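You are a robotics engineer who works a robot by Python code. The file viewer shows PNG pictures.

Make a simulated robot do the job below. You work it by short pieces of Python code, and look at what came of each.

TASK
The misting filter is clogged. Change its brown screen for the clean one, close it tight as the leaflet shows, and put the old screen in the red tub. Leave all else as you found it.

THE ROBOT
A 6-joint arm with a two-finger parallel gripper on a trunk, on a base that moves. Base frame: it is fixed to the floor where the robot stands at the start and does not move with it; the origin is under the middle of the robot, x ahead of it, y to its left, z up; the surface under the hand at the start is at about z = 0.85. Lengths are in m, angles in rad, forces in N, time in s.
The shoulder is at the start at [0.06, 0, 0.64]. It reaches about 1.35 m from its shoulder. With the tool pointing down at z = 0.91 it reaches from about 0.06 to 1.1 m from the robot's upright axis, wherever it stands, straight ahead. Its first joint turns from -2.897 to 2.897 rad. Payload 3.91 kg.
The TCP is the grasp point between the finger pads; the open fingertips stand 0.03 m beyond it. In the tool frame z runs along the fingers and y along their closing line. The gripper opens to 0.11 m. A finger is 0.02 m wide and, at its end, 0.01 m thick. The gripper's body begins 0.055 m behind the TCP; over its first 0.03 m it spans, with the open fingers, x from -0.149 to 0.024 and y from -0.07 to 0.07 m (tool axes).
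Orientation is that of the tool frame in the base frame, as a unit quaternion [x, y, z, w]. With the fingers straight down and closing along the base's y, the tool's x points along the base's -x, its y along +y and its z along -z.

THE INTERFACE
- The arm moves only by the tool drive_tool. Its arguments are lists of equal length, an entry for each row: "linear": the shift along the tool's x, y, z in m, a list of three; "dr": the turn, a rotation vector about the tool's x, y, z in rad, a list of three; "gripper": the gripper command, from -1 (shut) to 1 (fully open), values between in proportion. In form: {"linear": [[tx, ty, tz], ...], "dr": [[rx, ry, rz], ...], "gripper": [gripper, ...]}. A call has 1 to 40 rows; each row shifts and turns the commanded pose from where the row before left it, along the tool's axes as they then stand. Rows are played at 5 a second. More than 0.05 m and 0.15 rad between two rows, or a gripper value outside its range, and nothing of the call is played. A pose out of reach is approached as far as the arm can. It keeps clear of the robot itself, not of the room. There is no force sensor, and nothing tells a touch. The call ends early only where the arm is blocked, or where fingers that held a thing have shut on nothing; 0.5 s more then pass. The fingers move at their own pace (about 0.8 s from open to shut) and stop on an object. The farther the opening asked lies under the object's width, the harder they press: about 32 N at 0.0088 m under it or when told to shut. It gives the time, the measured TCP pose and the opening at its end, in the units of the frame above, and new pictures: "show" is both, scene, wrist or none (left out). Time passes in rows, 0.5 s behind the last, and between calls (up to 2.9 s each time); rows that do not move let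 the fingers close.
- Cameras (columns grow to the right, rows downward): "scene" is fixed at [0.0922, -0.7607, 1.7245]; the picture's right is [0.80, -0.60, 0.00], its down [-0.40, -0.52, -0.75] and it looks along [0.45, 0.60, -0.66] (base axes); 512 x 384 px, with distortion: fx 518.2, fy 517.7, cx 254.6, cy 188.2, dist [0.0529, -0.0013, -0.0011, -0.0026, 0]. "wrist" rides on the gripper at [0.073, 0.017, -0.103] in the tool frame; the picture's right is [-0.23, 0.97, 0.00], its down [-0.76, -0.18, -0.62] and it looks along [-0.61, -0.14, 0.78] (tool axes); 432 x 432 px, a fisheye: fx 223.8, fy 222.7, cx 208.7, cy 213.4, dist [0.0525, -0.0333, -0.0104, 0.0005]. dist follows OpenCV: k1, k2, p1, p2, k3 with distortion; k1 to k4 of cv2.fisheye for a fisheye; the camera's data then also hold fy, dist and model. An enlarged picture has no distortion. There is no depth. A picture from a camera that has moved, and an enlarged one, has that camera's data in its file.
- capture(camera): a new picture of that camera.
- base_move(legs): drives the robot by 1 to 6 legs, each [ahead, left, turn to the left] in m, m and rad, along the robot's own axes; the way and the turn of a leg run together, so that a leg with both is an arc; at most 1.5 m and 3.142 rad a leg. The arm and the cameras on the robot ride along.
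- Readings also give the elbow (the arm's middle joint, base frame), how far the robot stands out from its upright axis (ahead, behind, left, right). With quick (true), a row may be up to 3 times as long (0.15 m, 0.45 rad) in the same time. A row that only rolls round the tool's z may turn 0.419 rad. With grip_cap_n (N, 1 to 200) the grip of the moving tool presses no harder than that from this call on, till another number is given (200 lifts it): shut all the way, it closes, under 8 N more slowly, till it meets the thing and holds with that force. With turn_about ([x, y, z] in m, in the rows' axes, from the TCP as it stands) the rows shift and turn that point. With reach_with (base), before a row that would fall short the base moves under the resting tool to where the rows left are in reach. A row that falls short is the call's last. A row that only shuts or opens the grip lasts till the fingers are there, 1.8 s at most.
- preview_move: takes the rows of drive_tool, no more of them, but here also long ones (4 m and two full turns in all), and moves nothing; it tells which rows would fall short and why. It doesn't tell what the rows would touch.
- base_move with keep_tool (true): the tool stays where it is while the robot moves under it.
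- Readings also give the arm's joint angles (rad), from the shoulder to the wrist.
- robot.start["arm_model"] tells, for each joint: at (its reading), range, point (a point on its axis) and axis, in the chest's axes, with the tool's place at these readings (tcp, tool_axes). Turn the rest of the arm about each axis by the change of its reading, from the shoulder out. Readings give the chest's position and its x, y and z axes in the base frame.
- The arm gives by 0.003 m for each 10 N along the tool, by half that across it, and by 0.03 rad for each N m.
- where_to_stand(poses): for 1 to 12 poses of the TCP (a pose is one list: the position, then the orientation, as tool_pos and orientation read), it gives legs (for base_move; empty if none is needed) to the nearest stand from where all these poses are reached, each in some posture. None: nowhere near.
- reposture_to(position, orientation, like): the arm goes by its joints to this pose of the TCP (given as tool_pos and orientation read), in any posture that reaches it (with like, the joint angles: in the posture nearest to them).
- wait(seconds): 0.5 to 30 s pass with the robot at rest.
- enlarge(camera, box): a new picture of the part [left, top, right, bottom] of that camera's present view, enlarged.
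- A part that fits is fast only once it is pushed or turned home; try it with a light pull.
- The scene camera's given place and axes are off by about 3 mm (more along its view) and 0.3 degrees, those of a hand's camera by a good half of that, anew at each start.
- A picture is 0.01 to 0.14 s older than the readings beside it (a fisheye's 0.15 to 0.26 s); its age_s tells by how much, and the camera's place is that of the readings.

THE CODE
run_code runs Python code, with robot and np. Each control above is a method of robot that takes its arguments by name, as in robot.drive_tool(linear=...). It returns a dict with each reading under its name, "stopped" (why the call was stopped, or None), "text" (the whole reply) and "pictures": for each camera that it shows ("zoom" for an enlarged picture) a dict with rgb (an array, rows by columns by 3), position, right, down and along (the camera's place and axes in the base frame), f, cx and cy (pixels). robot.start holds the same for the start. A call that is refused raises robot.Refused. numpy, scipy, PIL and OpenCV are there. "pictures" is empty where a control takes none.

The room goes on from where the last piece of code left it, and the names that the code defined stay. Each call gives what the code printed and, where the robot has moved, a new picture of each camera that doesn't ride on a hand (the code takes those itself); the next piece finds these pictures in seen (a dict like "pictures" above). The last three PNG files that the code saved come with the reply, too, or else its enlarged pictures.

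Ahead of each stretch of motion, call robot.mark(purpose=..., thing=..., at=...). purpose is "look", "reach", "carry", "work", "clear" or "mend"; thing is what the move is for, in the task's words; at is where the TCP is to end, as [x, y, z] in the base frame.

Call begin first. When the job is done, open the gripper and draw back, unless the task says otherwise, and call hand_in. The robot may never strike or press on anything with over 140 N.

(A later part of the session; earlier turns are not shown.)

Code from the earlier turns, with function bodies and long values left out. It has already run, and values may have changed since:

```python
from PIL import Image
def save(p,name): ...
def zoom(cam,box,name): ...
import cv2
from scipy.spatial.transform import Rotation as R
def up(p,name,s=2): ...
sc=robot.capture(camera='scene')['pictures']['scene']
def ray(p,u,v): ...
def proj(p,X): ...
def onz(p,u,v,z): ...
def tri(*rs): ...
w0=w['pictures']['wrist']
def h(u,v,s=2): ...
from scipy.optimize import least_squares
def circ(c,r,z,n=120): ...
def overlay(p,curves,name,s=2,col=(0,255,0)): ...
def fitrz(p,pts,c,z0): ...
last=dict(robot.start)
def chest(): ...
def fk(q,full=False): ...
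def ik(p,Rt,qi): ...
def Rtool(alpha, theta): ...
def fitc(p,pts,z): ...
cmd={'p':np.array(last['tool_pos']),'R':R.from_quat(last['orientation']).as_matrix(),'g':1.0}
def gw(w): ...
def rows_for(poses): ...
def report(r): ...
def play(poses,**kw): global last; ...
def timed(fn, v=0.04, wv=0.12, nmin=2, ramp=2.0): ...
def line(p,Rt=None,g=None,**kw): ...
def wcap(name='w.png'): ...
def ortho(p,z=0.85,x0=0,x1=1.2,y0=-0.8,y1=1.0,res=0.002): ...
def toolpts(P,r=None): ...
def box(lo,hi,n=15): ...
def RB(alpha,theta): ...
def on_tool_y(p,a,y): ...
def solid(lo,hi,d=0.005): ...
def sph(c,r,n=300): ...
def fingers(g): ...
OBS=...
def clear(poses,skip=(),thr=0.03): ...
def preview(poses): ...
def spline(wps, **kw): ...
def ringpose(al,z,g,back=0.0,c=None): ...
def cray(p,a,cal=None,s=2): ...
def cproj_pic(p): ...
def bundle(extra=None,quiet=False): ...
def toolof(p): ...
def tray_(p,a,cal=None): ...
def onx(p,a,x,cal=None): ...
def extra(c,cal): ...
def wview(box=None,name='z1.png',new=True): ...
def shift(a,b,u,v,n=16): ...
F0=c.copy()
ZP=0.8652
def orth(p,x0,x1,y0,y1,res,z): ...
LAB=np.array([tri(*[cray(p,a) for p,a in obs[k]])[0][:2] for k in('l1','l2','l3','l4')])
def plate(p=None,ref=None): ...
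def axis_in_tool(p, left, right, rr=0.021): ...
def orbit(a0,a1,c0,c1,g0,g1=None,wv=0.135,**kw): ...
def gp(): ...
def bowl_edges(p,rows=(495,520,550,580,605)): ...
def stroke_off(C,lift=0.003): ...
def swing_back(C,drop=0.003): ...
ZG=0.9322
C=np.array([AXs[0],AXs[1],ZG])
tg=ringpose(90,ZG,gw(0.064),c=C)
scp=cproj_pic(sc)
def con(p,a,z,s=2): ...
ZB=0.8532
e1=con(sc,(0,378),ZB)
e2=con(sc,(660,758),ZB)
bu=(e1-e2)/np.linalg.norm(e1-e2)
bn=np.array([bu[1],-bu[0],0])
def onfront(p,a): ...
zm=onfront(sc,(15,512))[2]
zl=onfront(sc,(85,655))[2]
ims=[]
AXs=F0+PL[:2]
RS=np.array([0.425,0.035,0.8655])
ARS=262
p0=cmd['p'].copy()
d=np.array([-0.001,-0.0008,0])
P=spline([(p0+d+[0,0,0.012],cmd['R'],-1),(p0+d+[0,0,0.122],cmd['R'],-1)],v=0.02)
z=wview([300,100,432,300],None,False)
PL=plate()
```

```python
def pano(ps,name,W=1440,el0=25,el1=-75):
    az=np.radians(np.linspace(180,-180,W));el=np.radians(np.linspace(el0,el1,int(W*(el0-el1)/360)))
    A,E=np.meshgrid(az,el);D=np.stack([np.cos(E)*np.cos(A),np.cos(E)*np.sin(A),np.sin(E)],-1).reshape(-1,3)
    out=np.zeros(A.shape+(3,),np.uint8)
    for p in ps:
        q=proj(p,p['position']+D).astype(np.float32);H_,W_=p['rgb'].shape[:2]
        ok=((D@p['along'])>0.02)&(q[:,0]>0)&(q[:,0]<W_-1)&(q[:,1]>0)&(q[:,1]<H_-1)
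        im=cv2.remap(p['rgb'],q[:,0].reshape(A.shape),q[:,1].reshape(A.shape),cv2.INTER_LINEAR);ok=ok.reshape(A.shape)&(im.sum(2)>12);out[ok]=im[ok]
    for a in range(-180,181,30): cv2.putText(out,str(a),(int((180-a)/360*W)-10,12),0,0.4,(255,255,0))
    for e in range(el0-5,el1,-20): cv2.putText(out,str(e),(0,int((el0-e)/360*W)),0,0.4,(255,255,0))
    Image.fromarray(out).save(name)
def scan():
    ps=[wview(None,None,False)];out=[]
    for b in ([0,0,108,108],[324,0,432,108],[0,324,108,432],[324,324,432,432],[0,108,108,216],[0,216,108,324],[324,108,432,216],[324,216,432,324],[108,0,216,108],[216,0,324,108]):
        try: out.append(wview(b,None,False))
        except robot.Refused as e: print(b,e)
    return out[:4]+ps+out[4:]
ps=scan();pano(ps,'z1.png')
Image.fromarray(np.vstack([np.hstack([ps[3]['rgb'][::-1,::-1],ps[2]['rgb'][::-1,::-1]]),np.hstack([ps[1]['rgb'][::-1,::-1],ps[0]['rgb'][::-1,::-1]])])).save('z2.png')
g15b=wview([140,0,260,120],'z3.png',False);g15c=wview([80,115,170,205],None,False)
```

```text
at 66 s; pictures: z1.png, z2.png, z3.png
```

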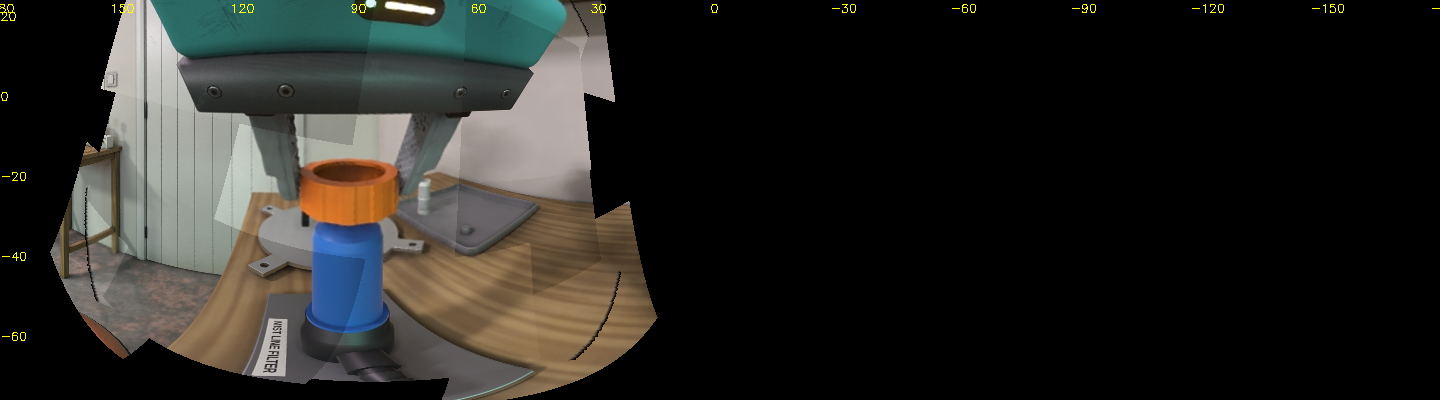

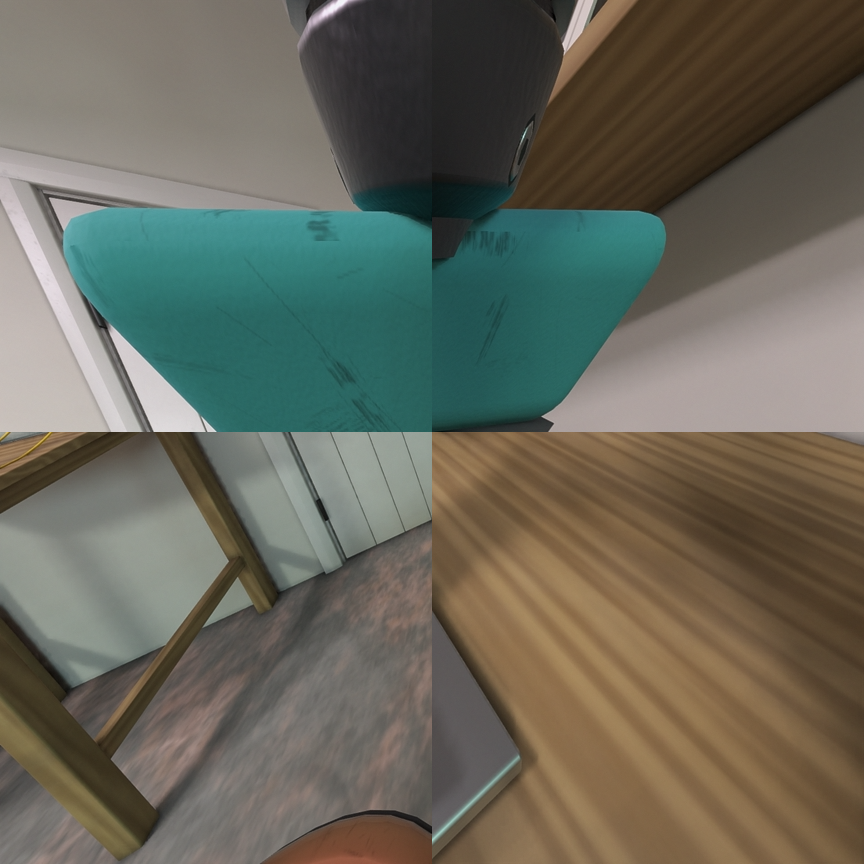

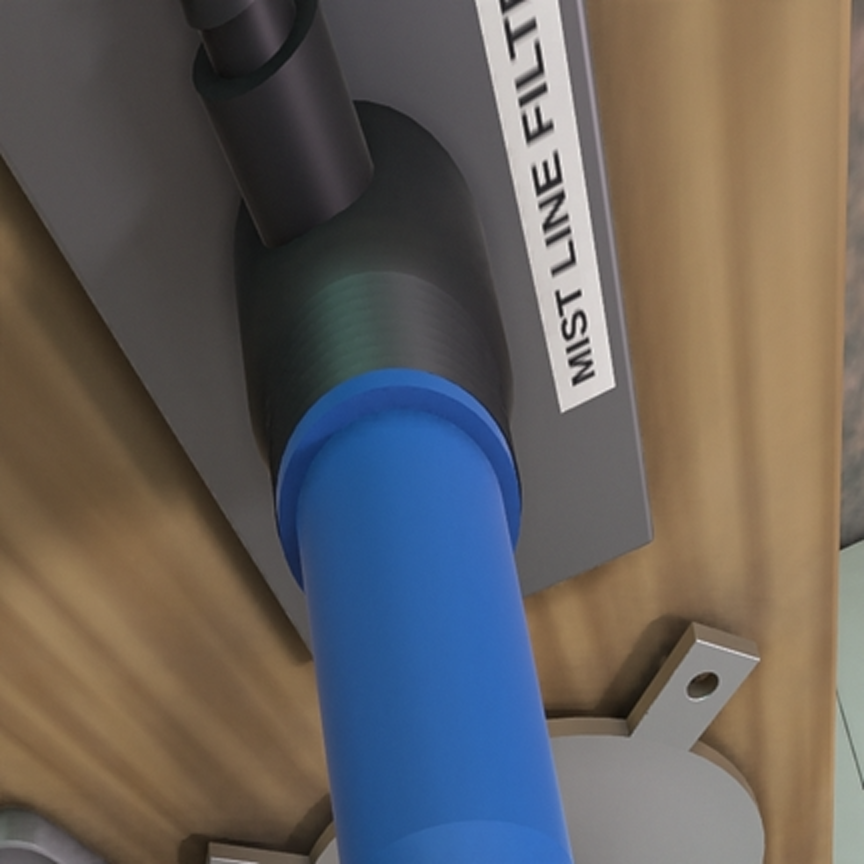

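```python
RS=np.array([0.425,-0.05,0.8655]);ARS=205
print('from edge',(RS-e1)@bn)
robot.mark(purpose='carry',thing='ring nut of the misting filter',at=ringpose(ARS,RS[2],0,c=RS)[0].tolist())
G=gp()
P=spline([ringpose(255,G[2]+0.005,-1,c=[0.385,0.13]),ringpose(ARS+5,0.96,-1,c=RS+[-0.003,0.01,0]),ringpose(ARS,RS[2]+0.02,-1,c=RS)],rad=0.05);clear(P);preview(P);print(len(P))
r=play(P)
g16=wview(None,'z1.png');ps=scan();pano(ps,'z2.png',el1=-85)
g16z=wview([110,90,320,300],'z3.png',False)
```

```text
from edge 0.06757966699866806
clearance {('fingers', 'bowl'): (0.0162, 0), ('fingers', 'bench'): (0.0214, 13)}
every row is in reach
14
t 69.7 stopped None pos [0.4088, -0.0596, 0.9064] err mm [-1.6 -2.8  1.7] rot err deg [-0.19 -0.07 -0.11] w 0.0575 q [0.461, -0.576, 0.0, 2.412, 0.667, 0.935, -1.199]
view 19 true-cmd mm [-0.7 -1.9  2.4] [-0.24 -0.17 -0.21]
at 70 s; pictures: scene, z1.png, z2.png, z3.png
```

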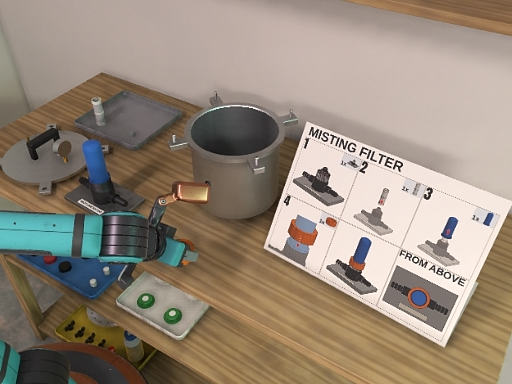

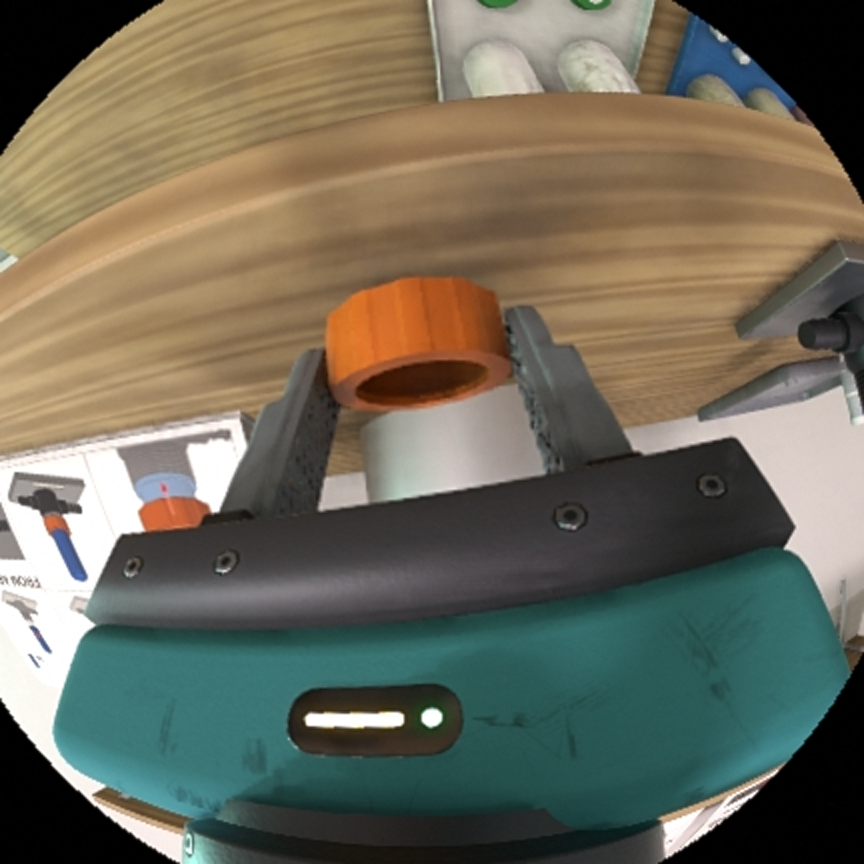

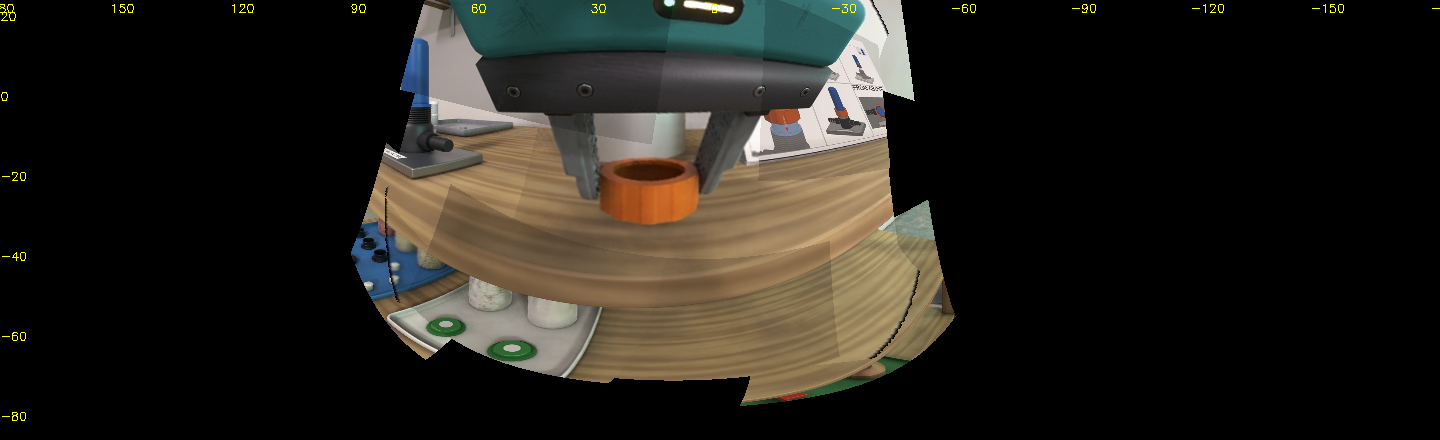

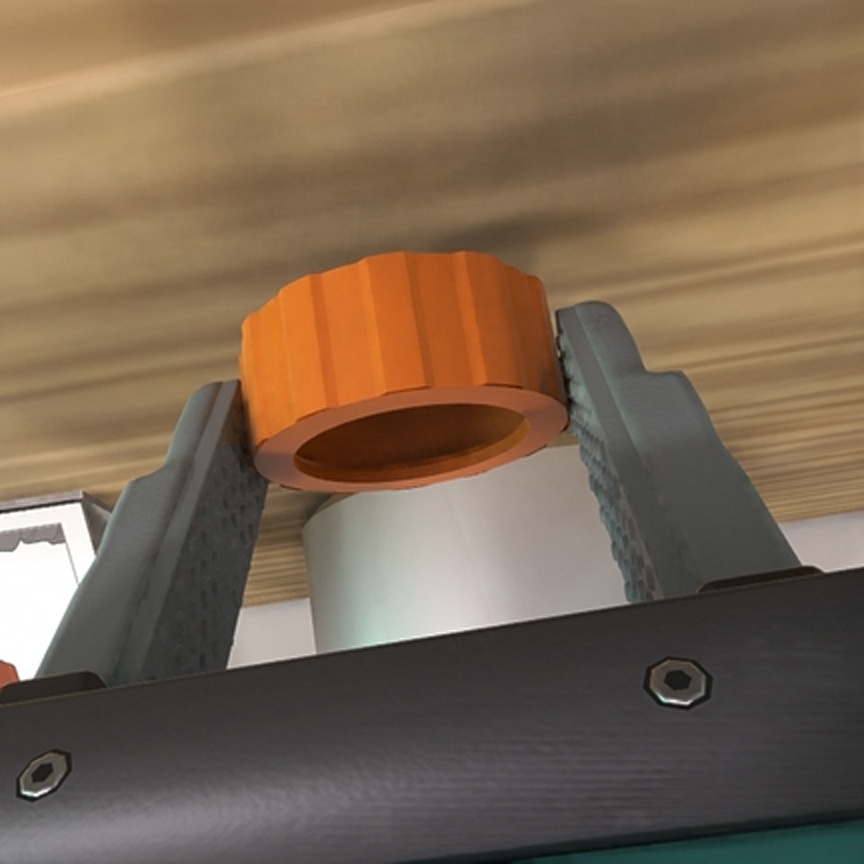

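```python
def upr(p,name): Image.fromarray(cv2.resize(p['rgb'][::-1,::-1],None,fx=2,fy=2,interpolation=cv2.INTER_CUBIC)).save(name)
za=wview([0,0,170,170],None,False);upr(za,'z1.png')
zb=wview([300,0,432,132],None,False);upr(zb,'z2.png')
zc=wview([300,280,432,432],None,False);upr(zc,'z3.png')
```

```text
at 70 s; pictures: z1.png, z2.png, z3.png
```

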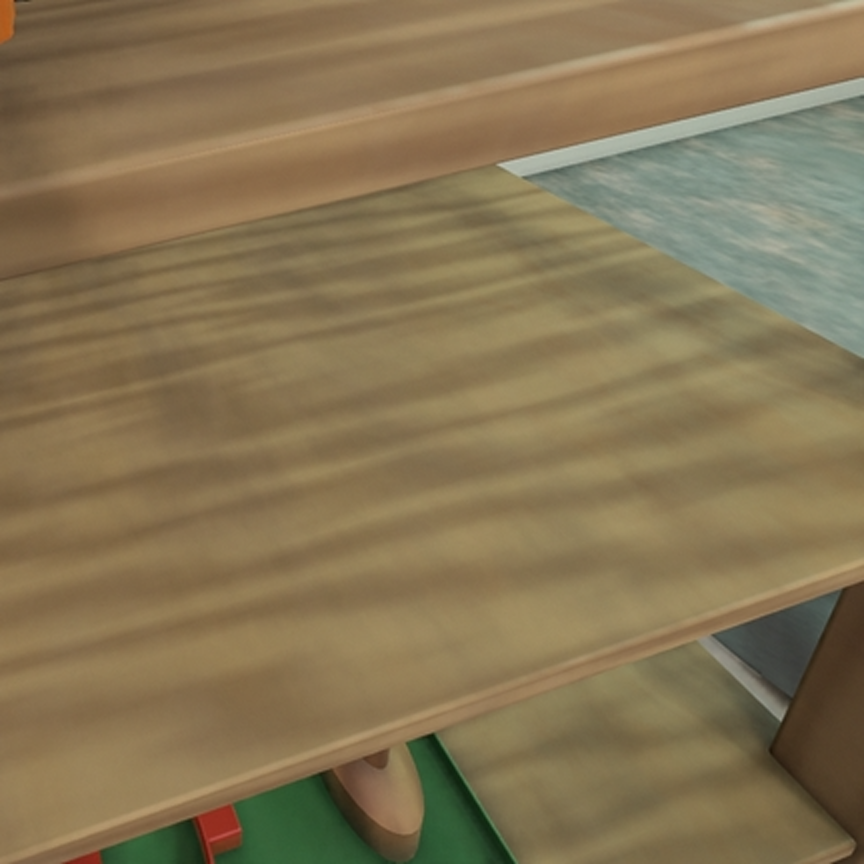

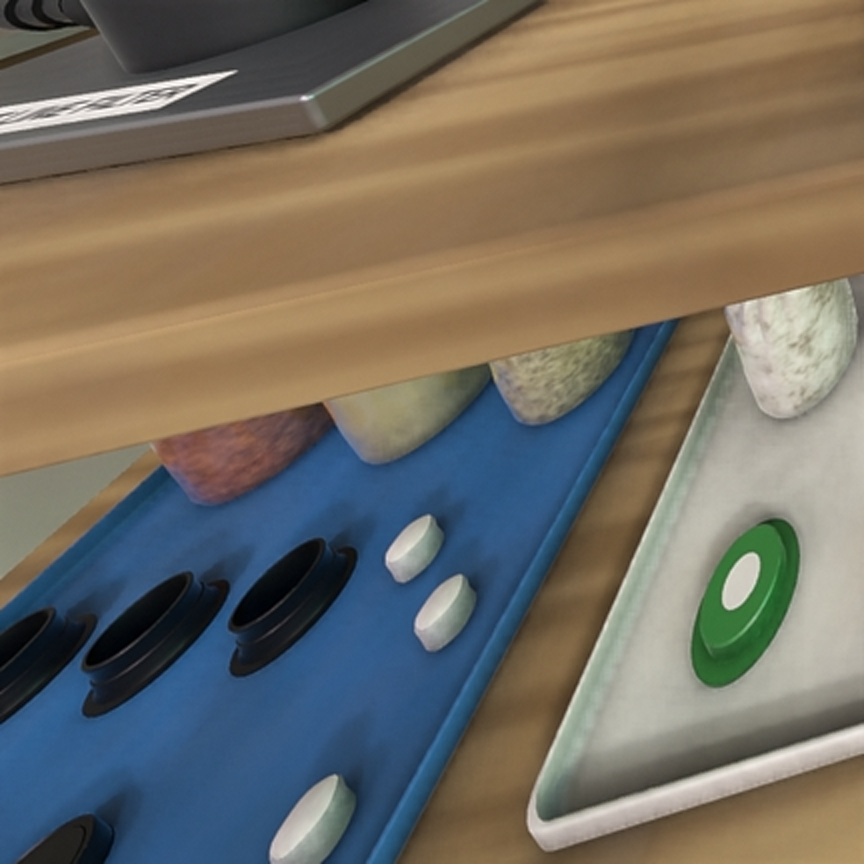

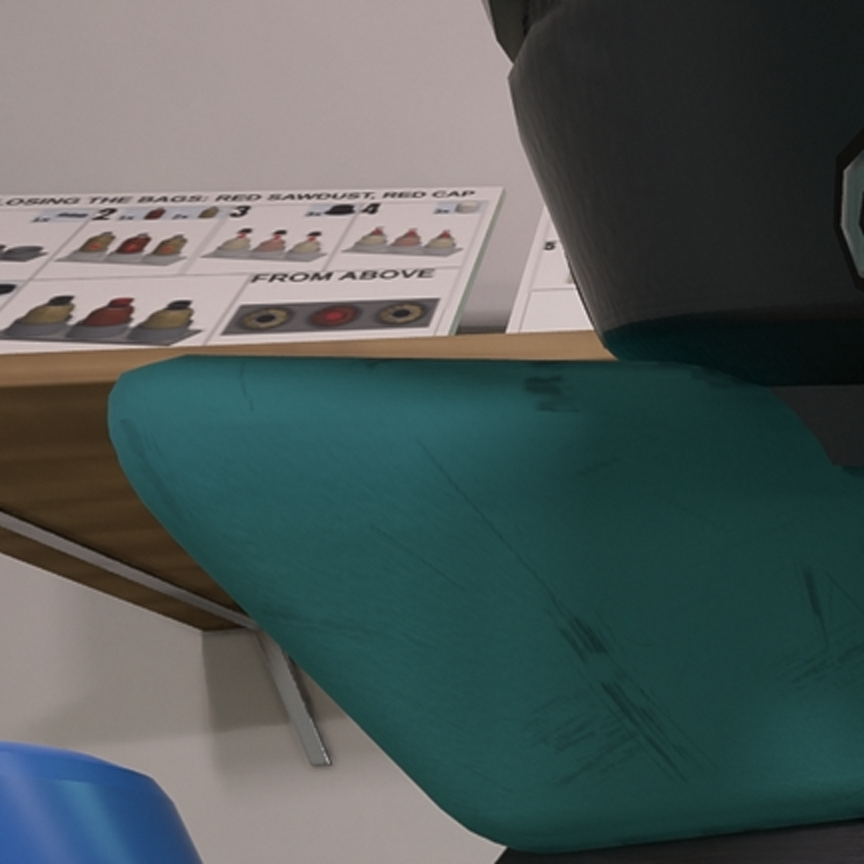

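```python
cmd['p']=cmd['p']+np.array([-0.001,-0.002,0.0018])
RS[:2]=gp()[:2]
r=play(line(*ringpose(ARS,0.8650,-1,c=RS),v=0.008))
g17=wview([110,90,320,300],'z1.png')
z=wview([125,195,205,265],None,False);upr(z,'z2.png')
z=zoom('scene',[150,220,230,280],'z3.png');up(z,'z3.png')
for uv in [(330,400),(500,385),(380,260)]: print(uv,shift(g16z,g17,*uv,n=12))
```

```text
t 71.1 stopped None pos [0.409, -0.0584, 0.8819] err mm [-0.4  0.4 -2.3] rot err deg [-0.19 -0.07 -0.11] w 0.0575 q [0.461, -0.567, 0.0, 2.449, 0.689, 0.901, -1.237]
view 20 true-cmd mm [0.7 0.5 0.2] [-0.34 -0.2  -0.19]
(330, 400) (array([-0.12, -0.32]), 0.978)
(500, 385) (array([-0.39, -0.31]), 0.961)
(380, 260) (array([-0.4 ,  0.85]), 0.96)
at 71 s; pictures: scene, z1.png, z2.png, z3.png
```

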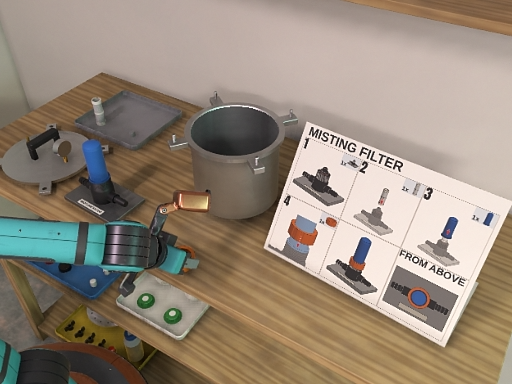

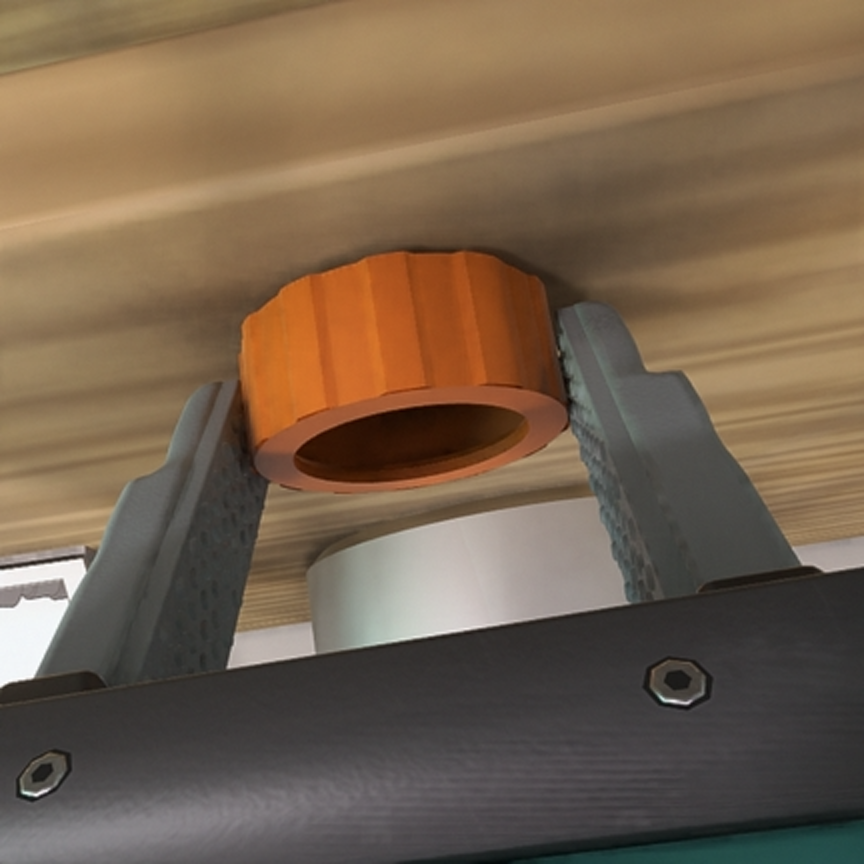

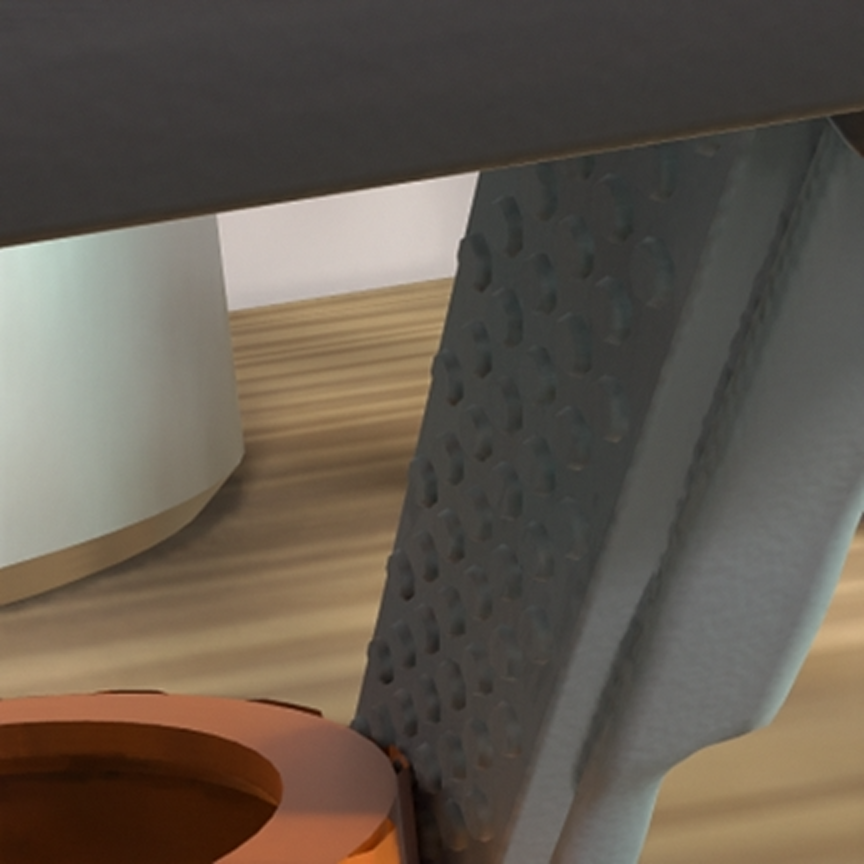

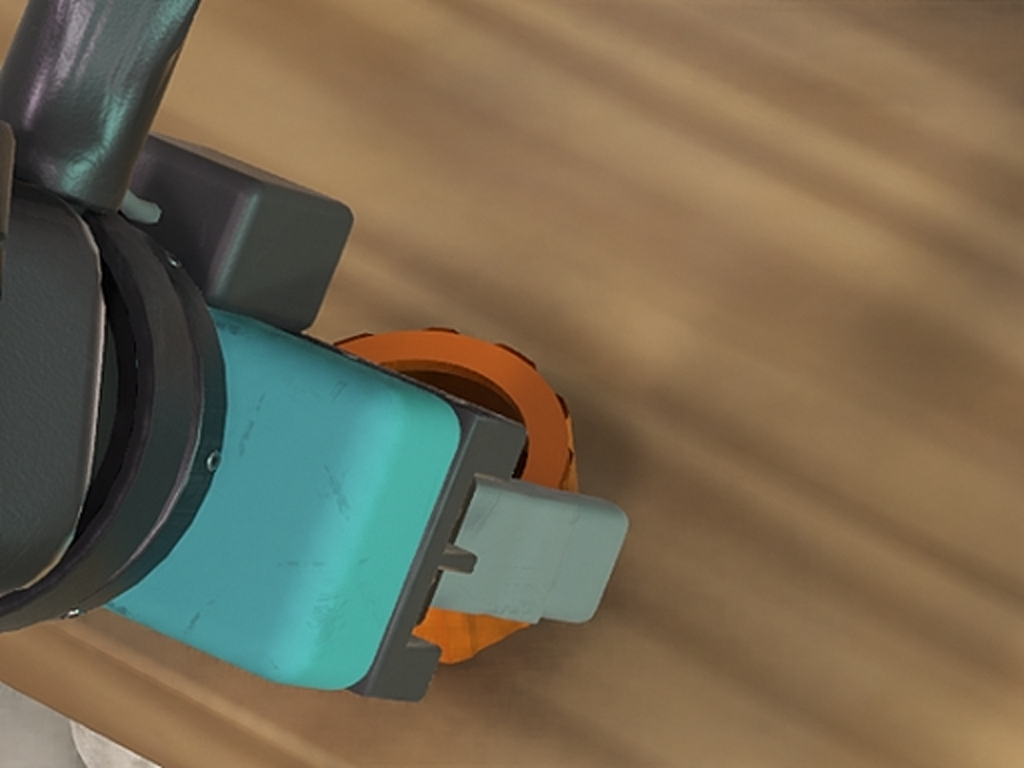

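```python
RINGPOSE=(cmd['p'].copy(),cmd['R'].copy());RS=gp()
robot.mark(purpose='clear',thing='ring nut of the misting filter',at=(cmd['p']-0.03*cmd['R'][:,2]).tolist())
r=play([(cmd['p'],cmd['R'],gw(0.075))])
g18=wview([110,90,320,300],None)
for uv in [(330,400),(500,385),(380,260)]: print(uv,shift(g17,g18,*uv,n=12))
AXs=F0+PL[:2];RD=Rtool(30,0)
robot.mark(purpose='reach',thing='blue bowl of the misting filter',at=[AXs[0],AXs[1],1.0])
P=spline([(cmd['p']+[-0.01,0,0.06],RB(ARS,37),gw(0.075)),([0.378,0.13,1.085],RB(210,6),gw(0.075)),([AXs[0],AXs[1],1.078],RD,gw(0.07))],rad=0.06);clear(P);print(len(P))
r=play(P)
h1=wview([110,40,300,230],'z1.png');h1f=wview(None,'z2.png',False)
hs1=zoom('scene',[40,70,170,225],'z3.png');up(hs1,'z3.png')
```

```text
t 71.6 stopped None pos [0.4094, -0.0582, 0.8821] err mm [-0.   0.6 -2.1] rot err deg [-0.19 -0.07 -0.11] w 0.0744 q [0.459, -0.565, 0.0, 2.449, 0.689, 0.899, -1.234]
view 21 true-cmd mm [1.1 0.8 0.5] [-0.36 -0.17 -0.18]
(330, 400) (array([29.22, -3.37]), 0.822)
(500, 385) (array([-2.75, -4.84]), 0.978)
(380, 260) (array([-2.67, -0.6 ]), 0.764)
clearance {('fingers', 'bench'): (0.0106, 0), ('fingers', 'bowl'): (0.0175, 10)}
12
t 74.5 stopped None pos [0.3764, 0.2372, 1.076] err mm [ 2.   1.1 -2. ] rot err deg [-0.19 -0.17 -0.57] w 0.071 q [-0.646, -0.337, 0.0, 1.869, -0.005, 1.606, 0.131]
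view 22 true-cmd mm [ 2.6  0.  -1.9] [-0.16 -0.25 -0.41]
at 75 s; pictures: scene, z1.png, z2.png, z3.png
```

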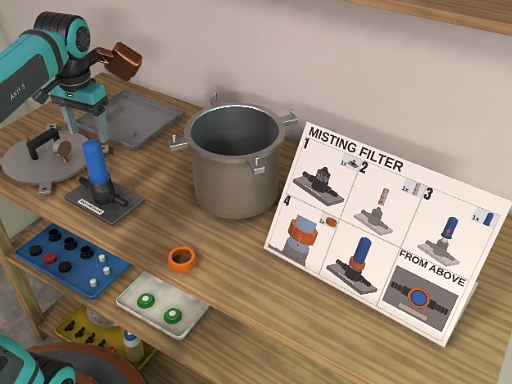

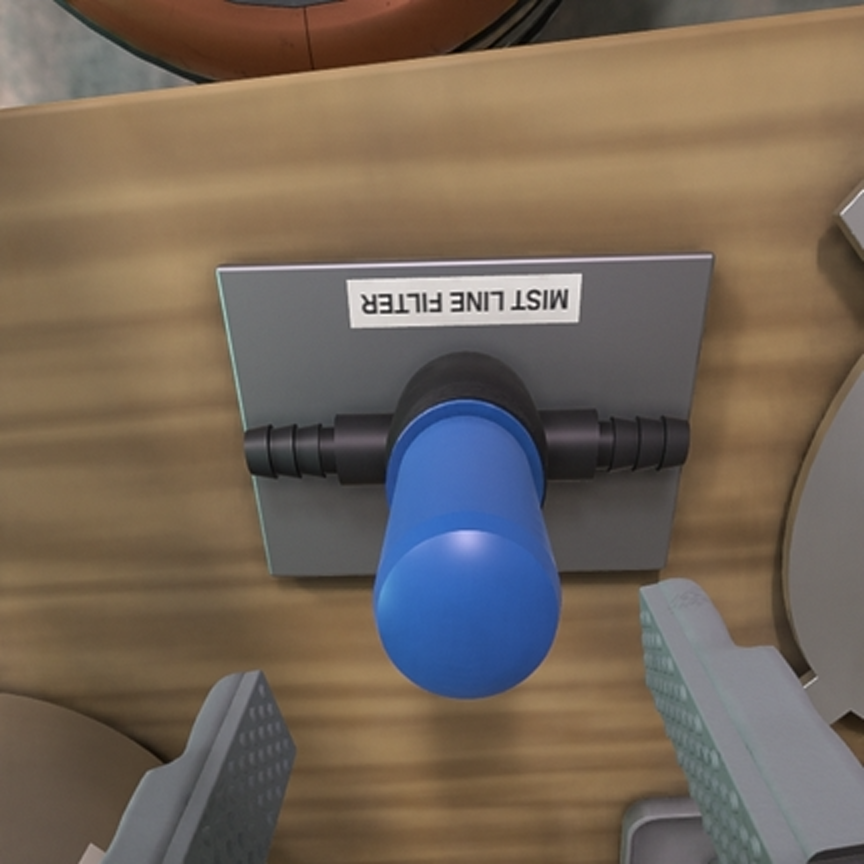

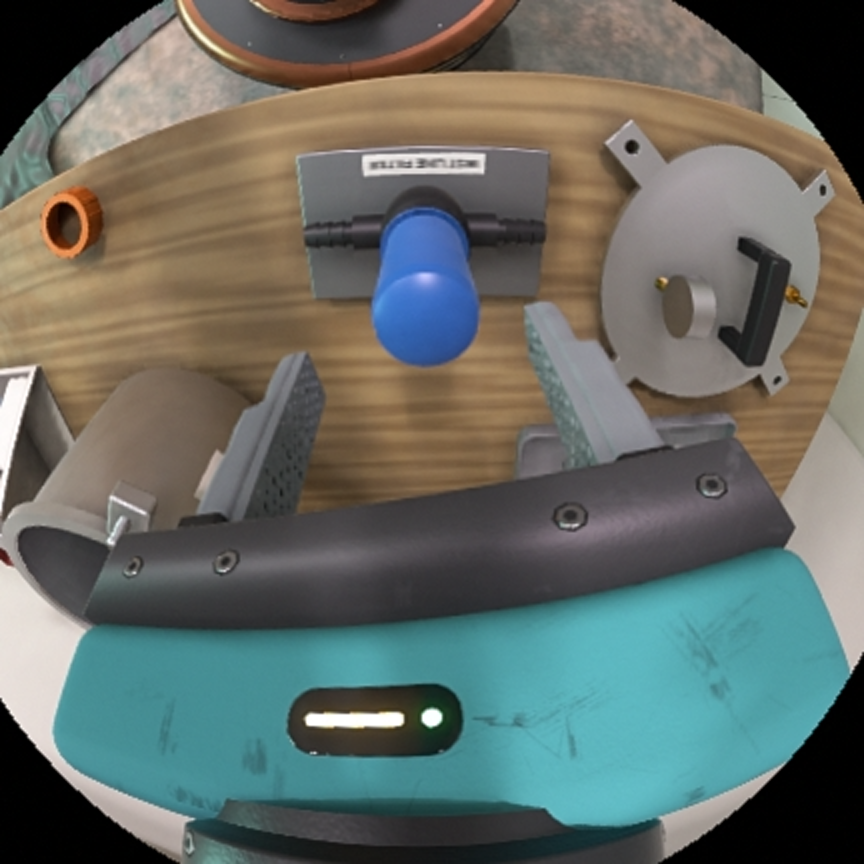

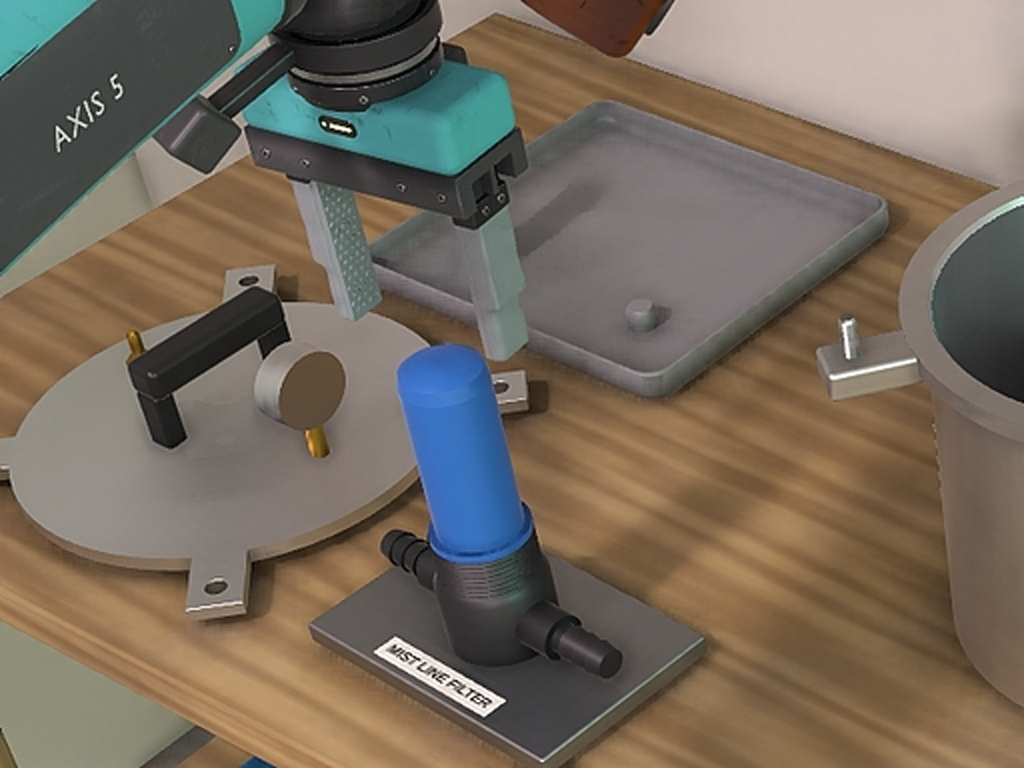

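```python
t1=wview([0,215,70,320],'z1.png',False)
t2=wview([0,255,30,300],'z2.png',False)
bowl_ref=zoom('scene',[74,160,130,202],'z3.png');up(bowl_ref,'z3.png')
bowl_ref2=robot.enlarge(camera='scene',box=[58,132,150,226])['pictures']['zoom']
h1r=wview([5,80,70,145],None,False)
for z in (0.86,0.9,0.95): print(con(h1f,(5,555),z))
```

```text
[ 1.1094 -0.4213  0.86  ]
[ 1.0081 -0.3409  0.9   ]
[ 0.8816 -0.2405  0.95  ]
at 75 s; pictures: z1.png, z2.png, z3.png
```

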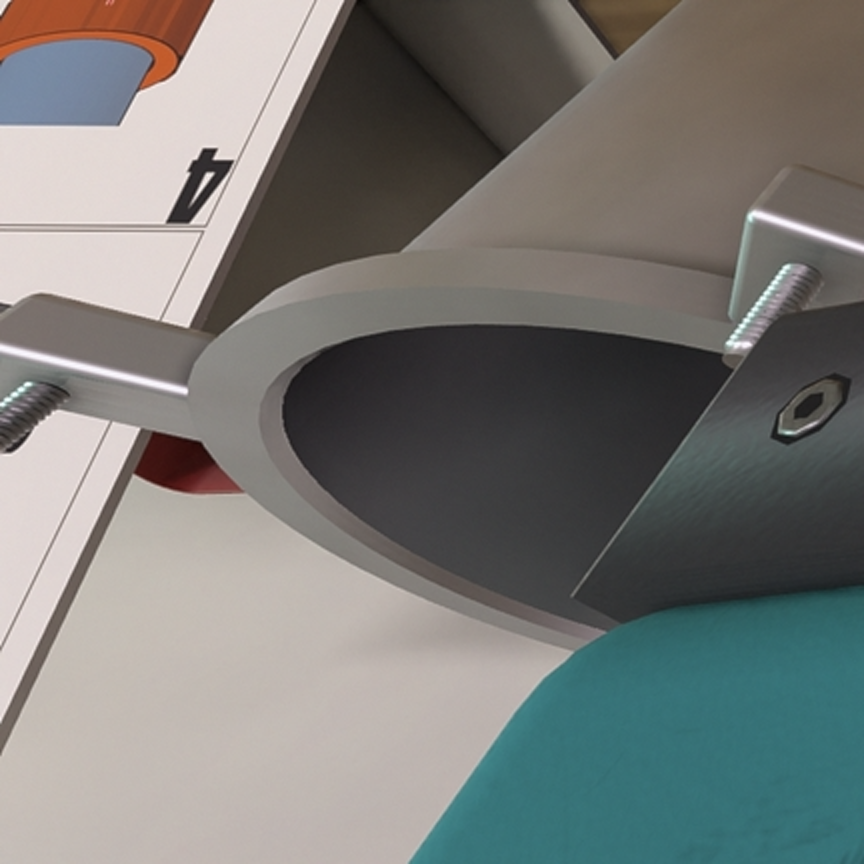

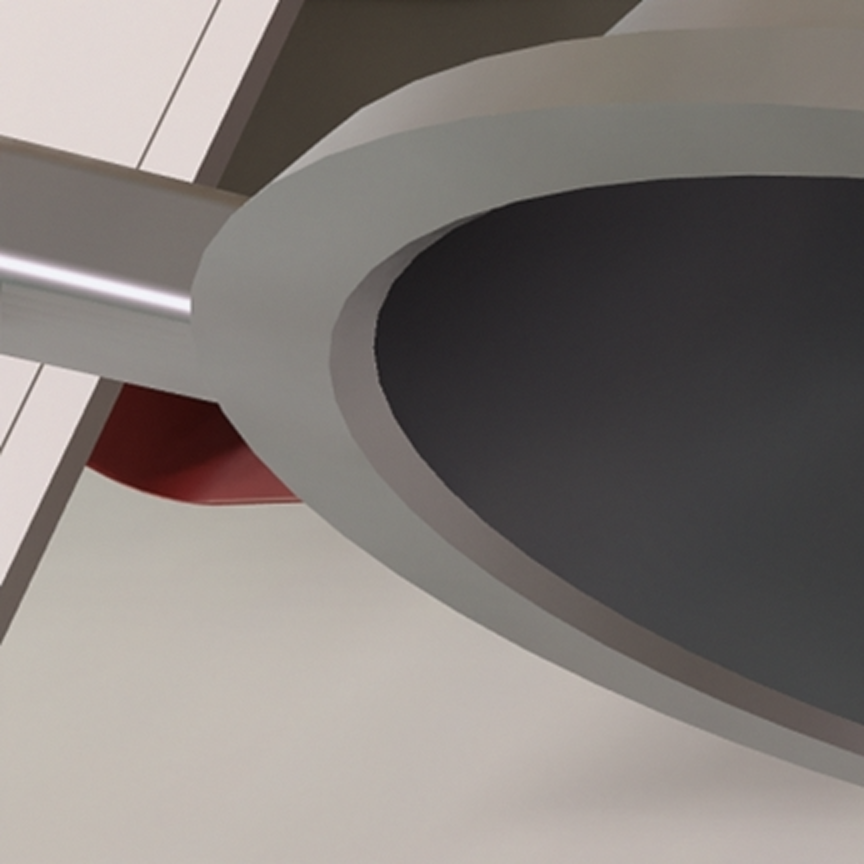

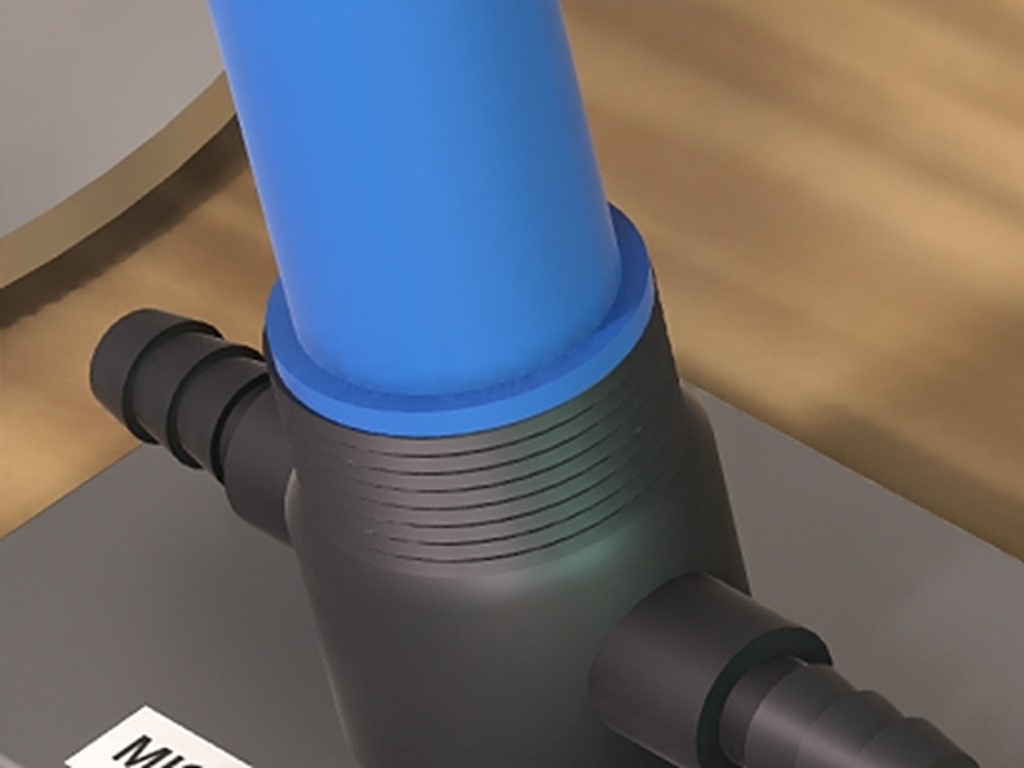

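```python
def cfit(p,pts,z,rr=None):
    P=np.array([con(p,a,z)[:2] for a in pts])
    if rr is None: s=least_squares(lambda x:np.linalg.norm(P-x[:2],axis=1)-x[2],np.r_[P.mean(0),0.02],x_scale=1e-3)
    else: s=least_squares(lambda x:np.linalg.norm(P-x[:2],axis=1)-rr,P.mean(0),x_scale=1e-3)
    return s.x,round(float(np.abs(s.fun).max()),5)
Cn=np.array([con(h1,a,ZP) for a in [(217,267),(714,253),(665,570),(271,576)]]);print(Cn.mean(0),np.linalg.norm(Cn-np.roll(Cn,1,0),axis=1))
print(cfit(h1,[(374,600),(390,552),(430,520),(468,512),(510,521),(546,553),(561,600)],1.0195))
print(cfit(h1,[(378,610),(400,558),(468,530),(535,558),(558,610),(535,670),(468,698),(402,670)],1.027))
print(toolof(h1)[0],AXs)
def crz(p,pts,c,z0):
    s=least_squares(lambda x:[np.linalg.norm(con(p,a,x[1])[:2]-c[:2])-x[0] for a in pts],[0.02,z0],x_scale=1e-3);return s.x,round(float(np.abs(s.fun).max()),5)
print('flange top',crz(bowl_ref,[(267,320),(285,365),(340,398),(430,411),(520,396),(600,356),(648,290),(640,235)],AXs,0.934))
print('flange bottom',crz(bowl_ref,[(290,392),(345,424),(430,437),(525,420),(605,379),(650,325)],AXs,0.93))
```

```text
[0.3747 0.2392 0.8652] [0.108  0.1668 0.1089 0.1675]
(array([0.3748, 0.2381, 0.0206]), 0.00013)
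(array([0.3743, 0.238 , 0.0191]), 0.00025)
[0.377  0.2362 1.0761] [0.3744 0.2361]
flange top (array([0.0244, 0.9324]), 0.00069)
flange bottom (array([0.0247, 0.9285]), 0.00045)
at 75 s; pictures: none, as the robot has not moved
```

```python
tp=toolof(h1)[0]
cmd['p']=tp.copy();cmd['R']=R.from_rotvec(np.radians([-0.17,-0.15,-0.3])).as_matrix()@cmd['R']
AXb=np.array([0.3747,0.2380])
r=play(line([AXb[0],AXb[1],1.0],RD,gw(0.055),v=0.025))
h2=wview([130,90,300,260],'z1.png')
```

```text
t 76.7 stopped None pos [0.3743, 0.24, 0.9991] err mm [-0.4  2.  -0.9] rot err deg [-0.17  0.19 -0.09] w 0.0546 q [-0.653, -0.342, 0.0, 2.012, -0.002, 1.473, 0.133]
view 23 true-cmd mm [-0.7  1.1 -0.4] [-0.17  0.05 -0.03]
at 77 s; pictures: scene, z1.png
```

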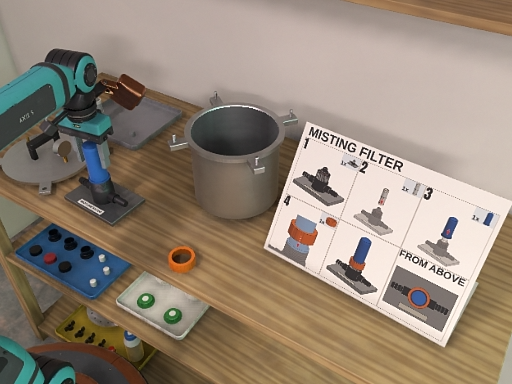

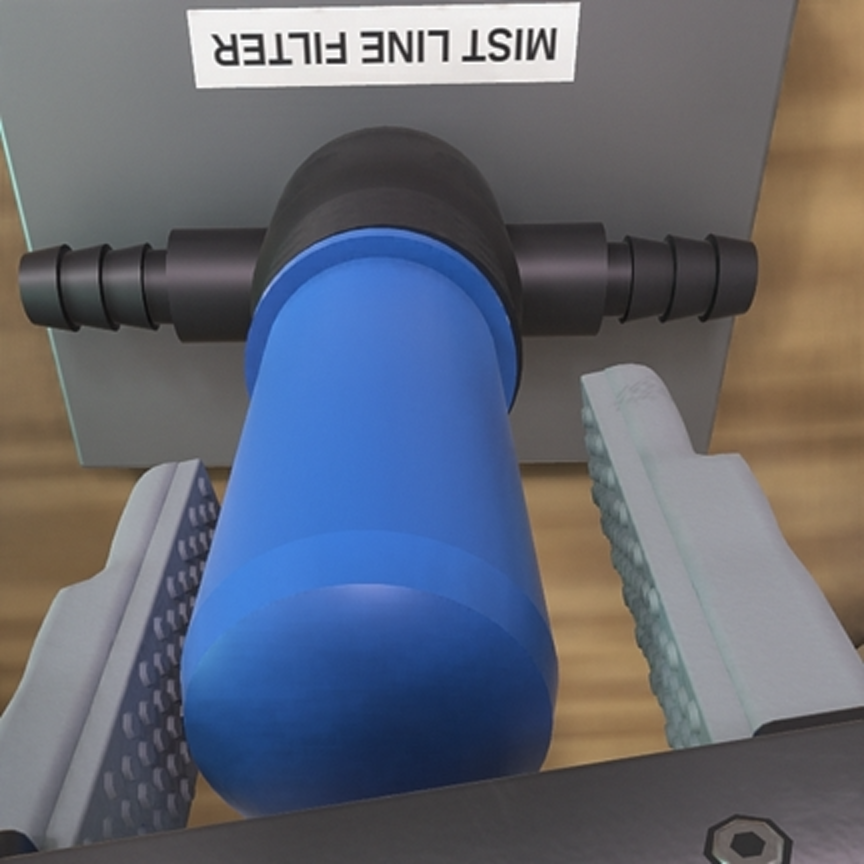

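```python
def tcirc(p,pts,rr=None,z=None):
    # circle square to the tool's z, in the tool frame; give radius or z
    rs=[tray_(p,a) for a in pts]
    def f(x):
        zz=x[2] if z is None else z;r_=rr if z is None else x[2]
        return [np.linalg.norm((o+d*(zz-o[2])/d[2])[:2]-x[:2])-r_ for o,d in rs]
    s=least_squares(f,[0,0,0.02],x_scale=1e-3);return np.round(s.x*1000,2),round(float(np.abs(s.fun).max()*1000),2)
sh=[(186,650),(225,585),(290,544),(373,529),(455,544),(520,588),(554,650)]
print(tcirc(h2,sh,rr=0.021),tcirc(h2,sh,z=-0.0198))
fl_=[(247,345),(262,298),(310,247),(383,227),(455,246),(500,292),(516,350)]
print(tcirc(h2,fl_,rr=0.0245),tcirc(h2,fl_,z=0.0685))
L=np.array([con(h2,a,ZP)[:2] for a in [(580,2),(574,81),(197,88),(187,10)]]);print(np.linalg.norm(L-np.roll(L,1,0),axis=1),np.linalg.norm(LAB-np.roll(LAB,1,0),axis=1))
def rigid(A,B):
    a=A-A.mean(0);b=B-B.mean(0);t=np.arctan2((a[:,0]*b[:,1]-a[:,1]*b[:,0]).sum(),(a*b).sum());M=np.array([[np.cos(t),-np.sin(t)],[np.sin(t),np.cos(t)]])
    return M@(F0-A.mean(0))+B.mean(0),np.degrees(t)
print(rigid(LAB,L),toolof(h2)[0])
```

```text
(array([  90.78,   22.68, -101.22]), 0.0) (array([ 1.85, -2.89, 20.33]), 0.21)
(array([ 0.8 , -3.08, 69.7 ]), 0.2) (array([ 1.29, -2.94, 24.32]), 0.2)
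[0.0797 0.0141 0.0798 0.014 ] [0.0802 0.014  0.0806 0.0139]
(array([0.3756, 0.2362]), np.float64(2.757255608083001)) [0.374  0.2391 0.9996]
at 77 s; pictures: none, as the robot has not moved
```

```python
cmd['p']=np.array([0.3741,0.2391,0.9996])
tg=np.array([0.3745,0.2361,1.0])
r=play([(tg,RD,gw(0.051)),(tg,RD,gw(0.047)),(tg,RD,-1)])
h3=wview([130,90,300,260],'z1.png');rb=dict(last)
BS=np.array([0.52,0.30])
robot.mark(purpose='work',thing='blue bowl of the misting filter (pull off)',at=[tg[0],tg[1],1.016])
r=play(line(tg+[0,0,0.016],v=0.005))
h4=wview([130,90,300,260],'z2.png')
z=zoom('scene',[58,132,150,226],'z3.png');up(z,'z3.png');plate(z)
```

```text
t 78.1 stopped None pos [0.3747, 0.2359, 1.0002] err mm [ 0.2 -0.2  0.2] rot err deg [-0.09  0.33 -0.09] w 0.041 q [-0.648, -0.346, 0.0, 2.012, 0.0, 1.478, 0.126]
view 24 true-cmd mm [-1.4 -0.3  2.7] [-0.16  0.24 -0.13]
t 79.6 stopped None pos [0.3747, 0.2363, 1.0156] err mm [ 0.2  0.2 -0.4] rot err deg [-0.09  0.33 -0.09] w 0.041 q [-0.648, -0.344, 0.0, 1.984, 0.0, 1.506, 0.126]
view 25 true-cmd mm [-0.7  0.6  0.4] [-0.13  0.25 -0.1 ]
plate shift mm [-6.3  -4.23] turn deg 2.95 rms 0.183 axis [0.3744 0.2361]
at 80 s; pictures: scene, z1.png, z2.png, z3.png
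```

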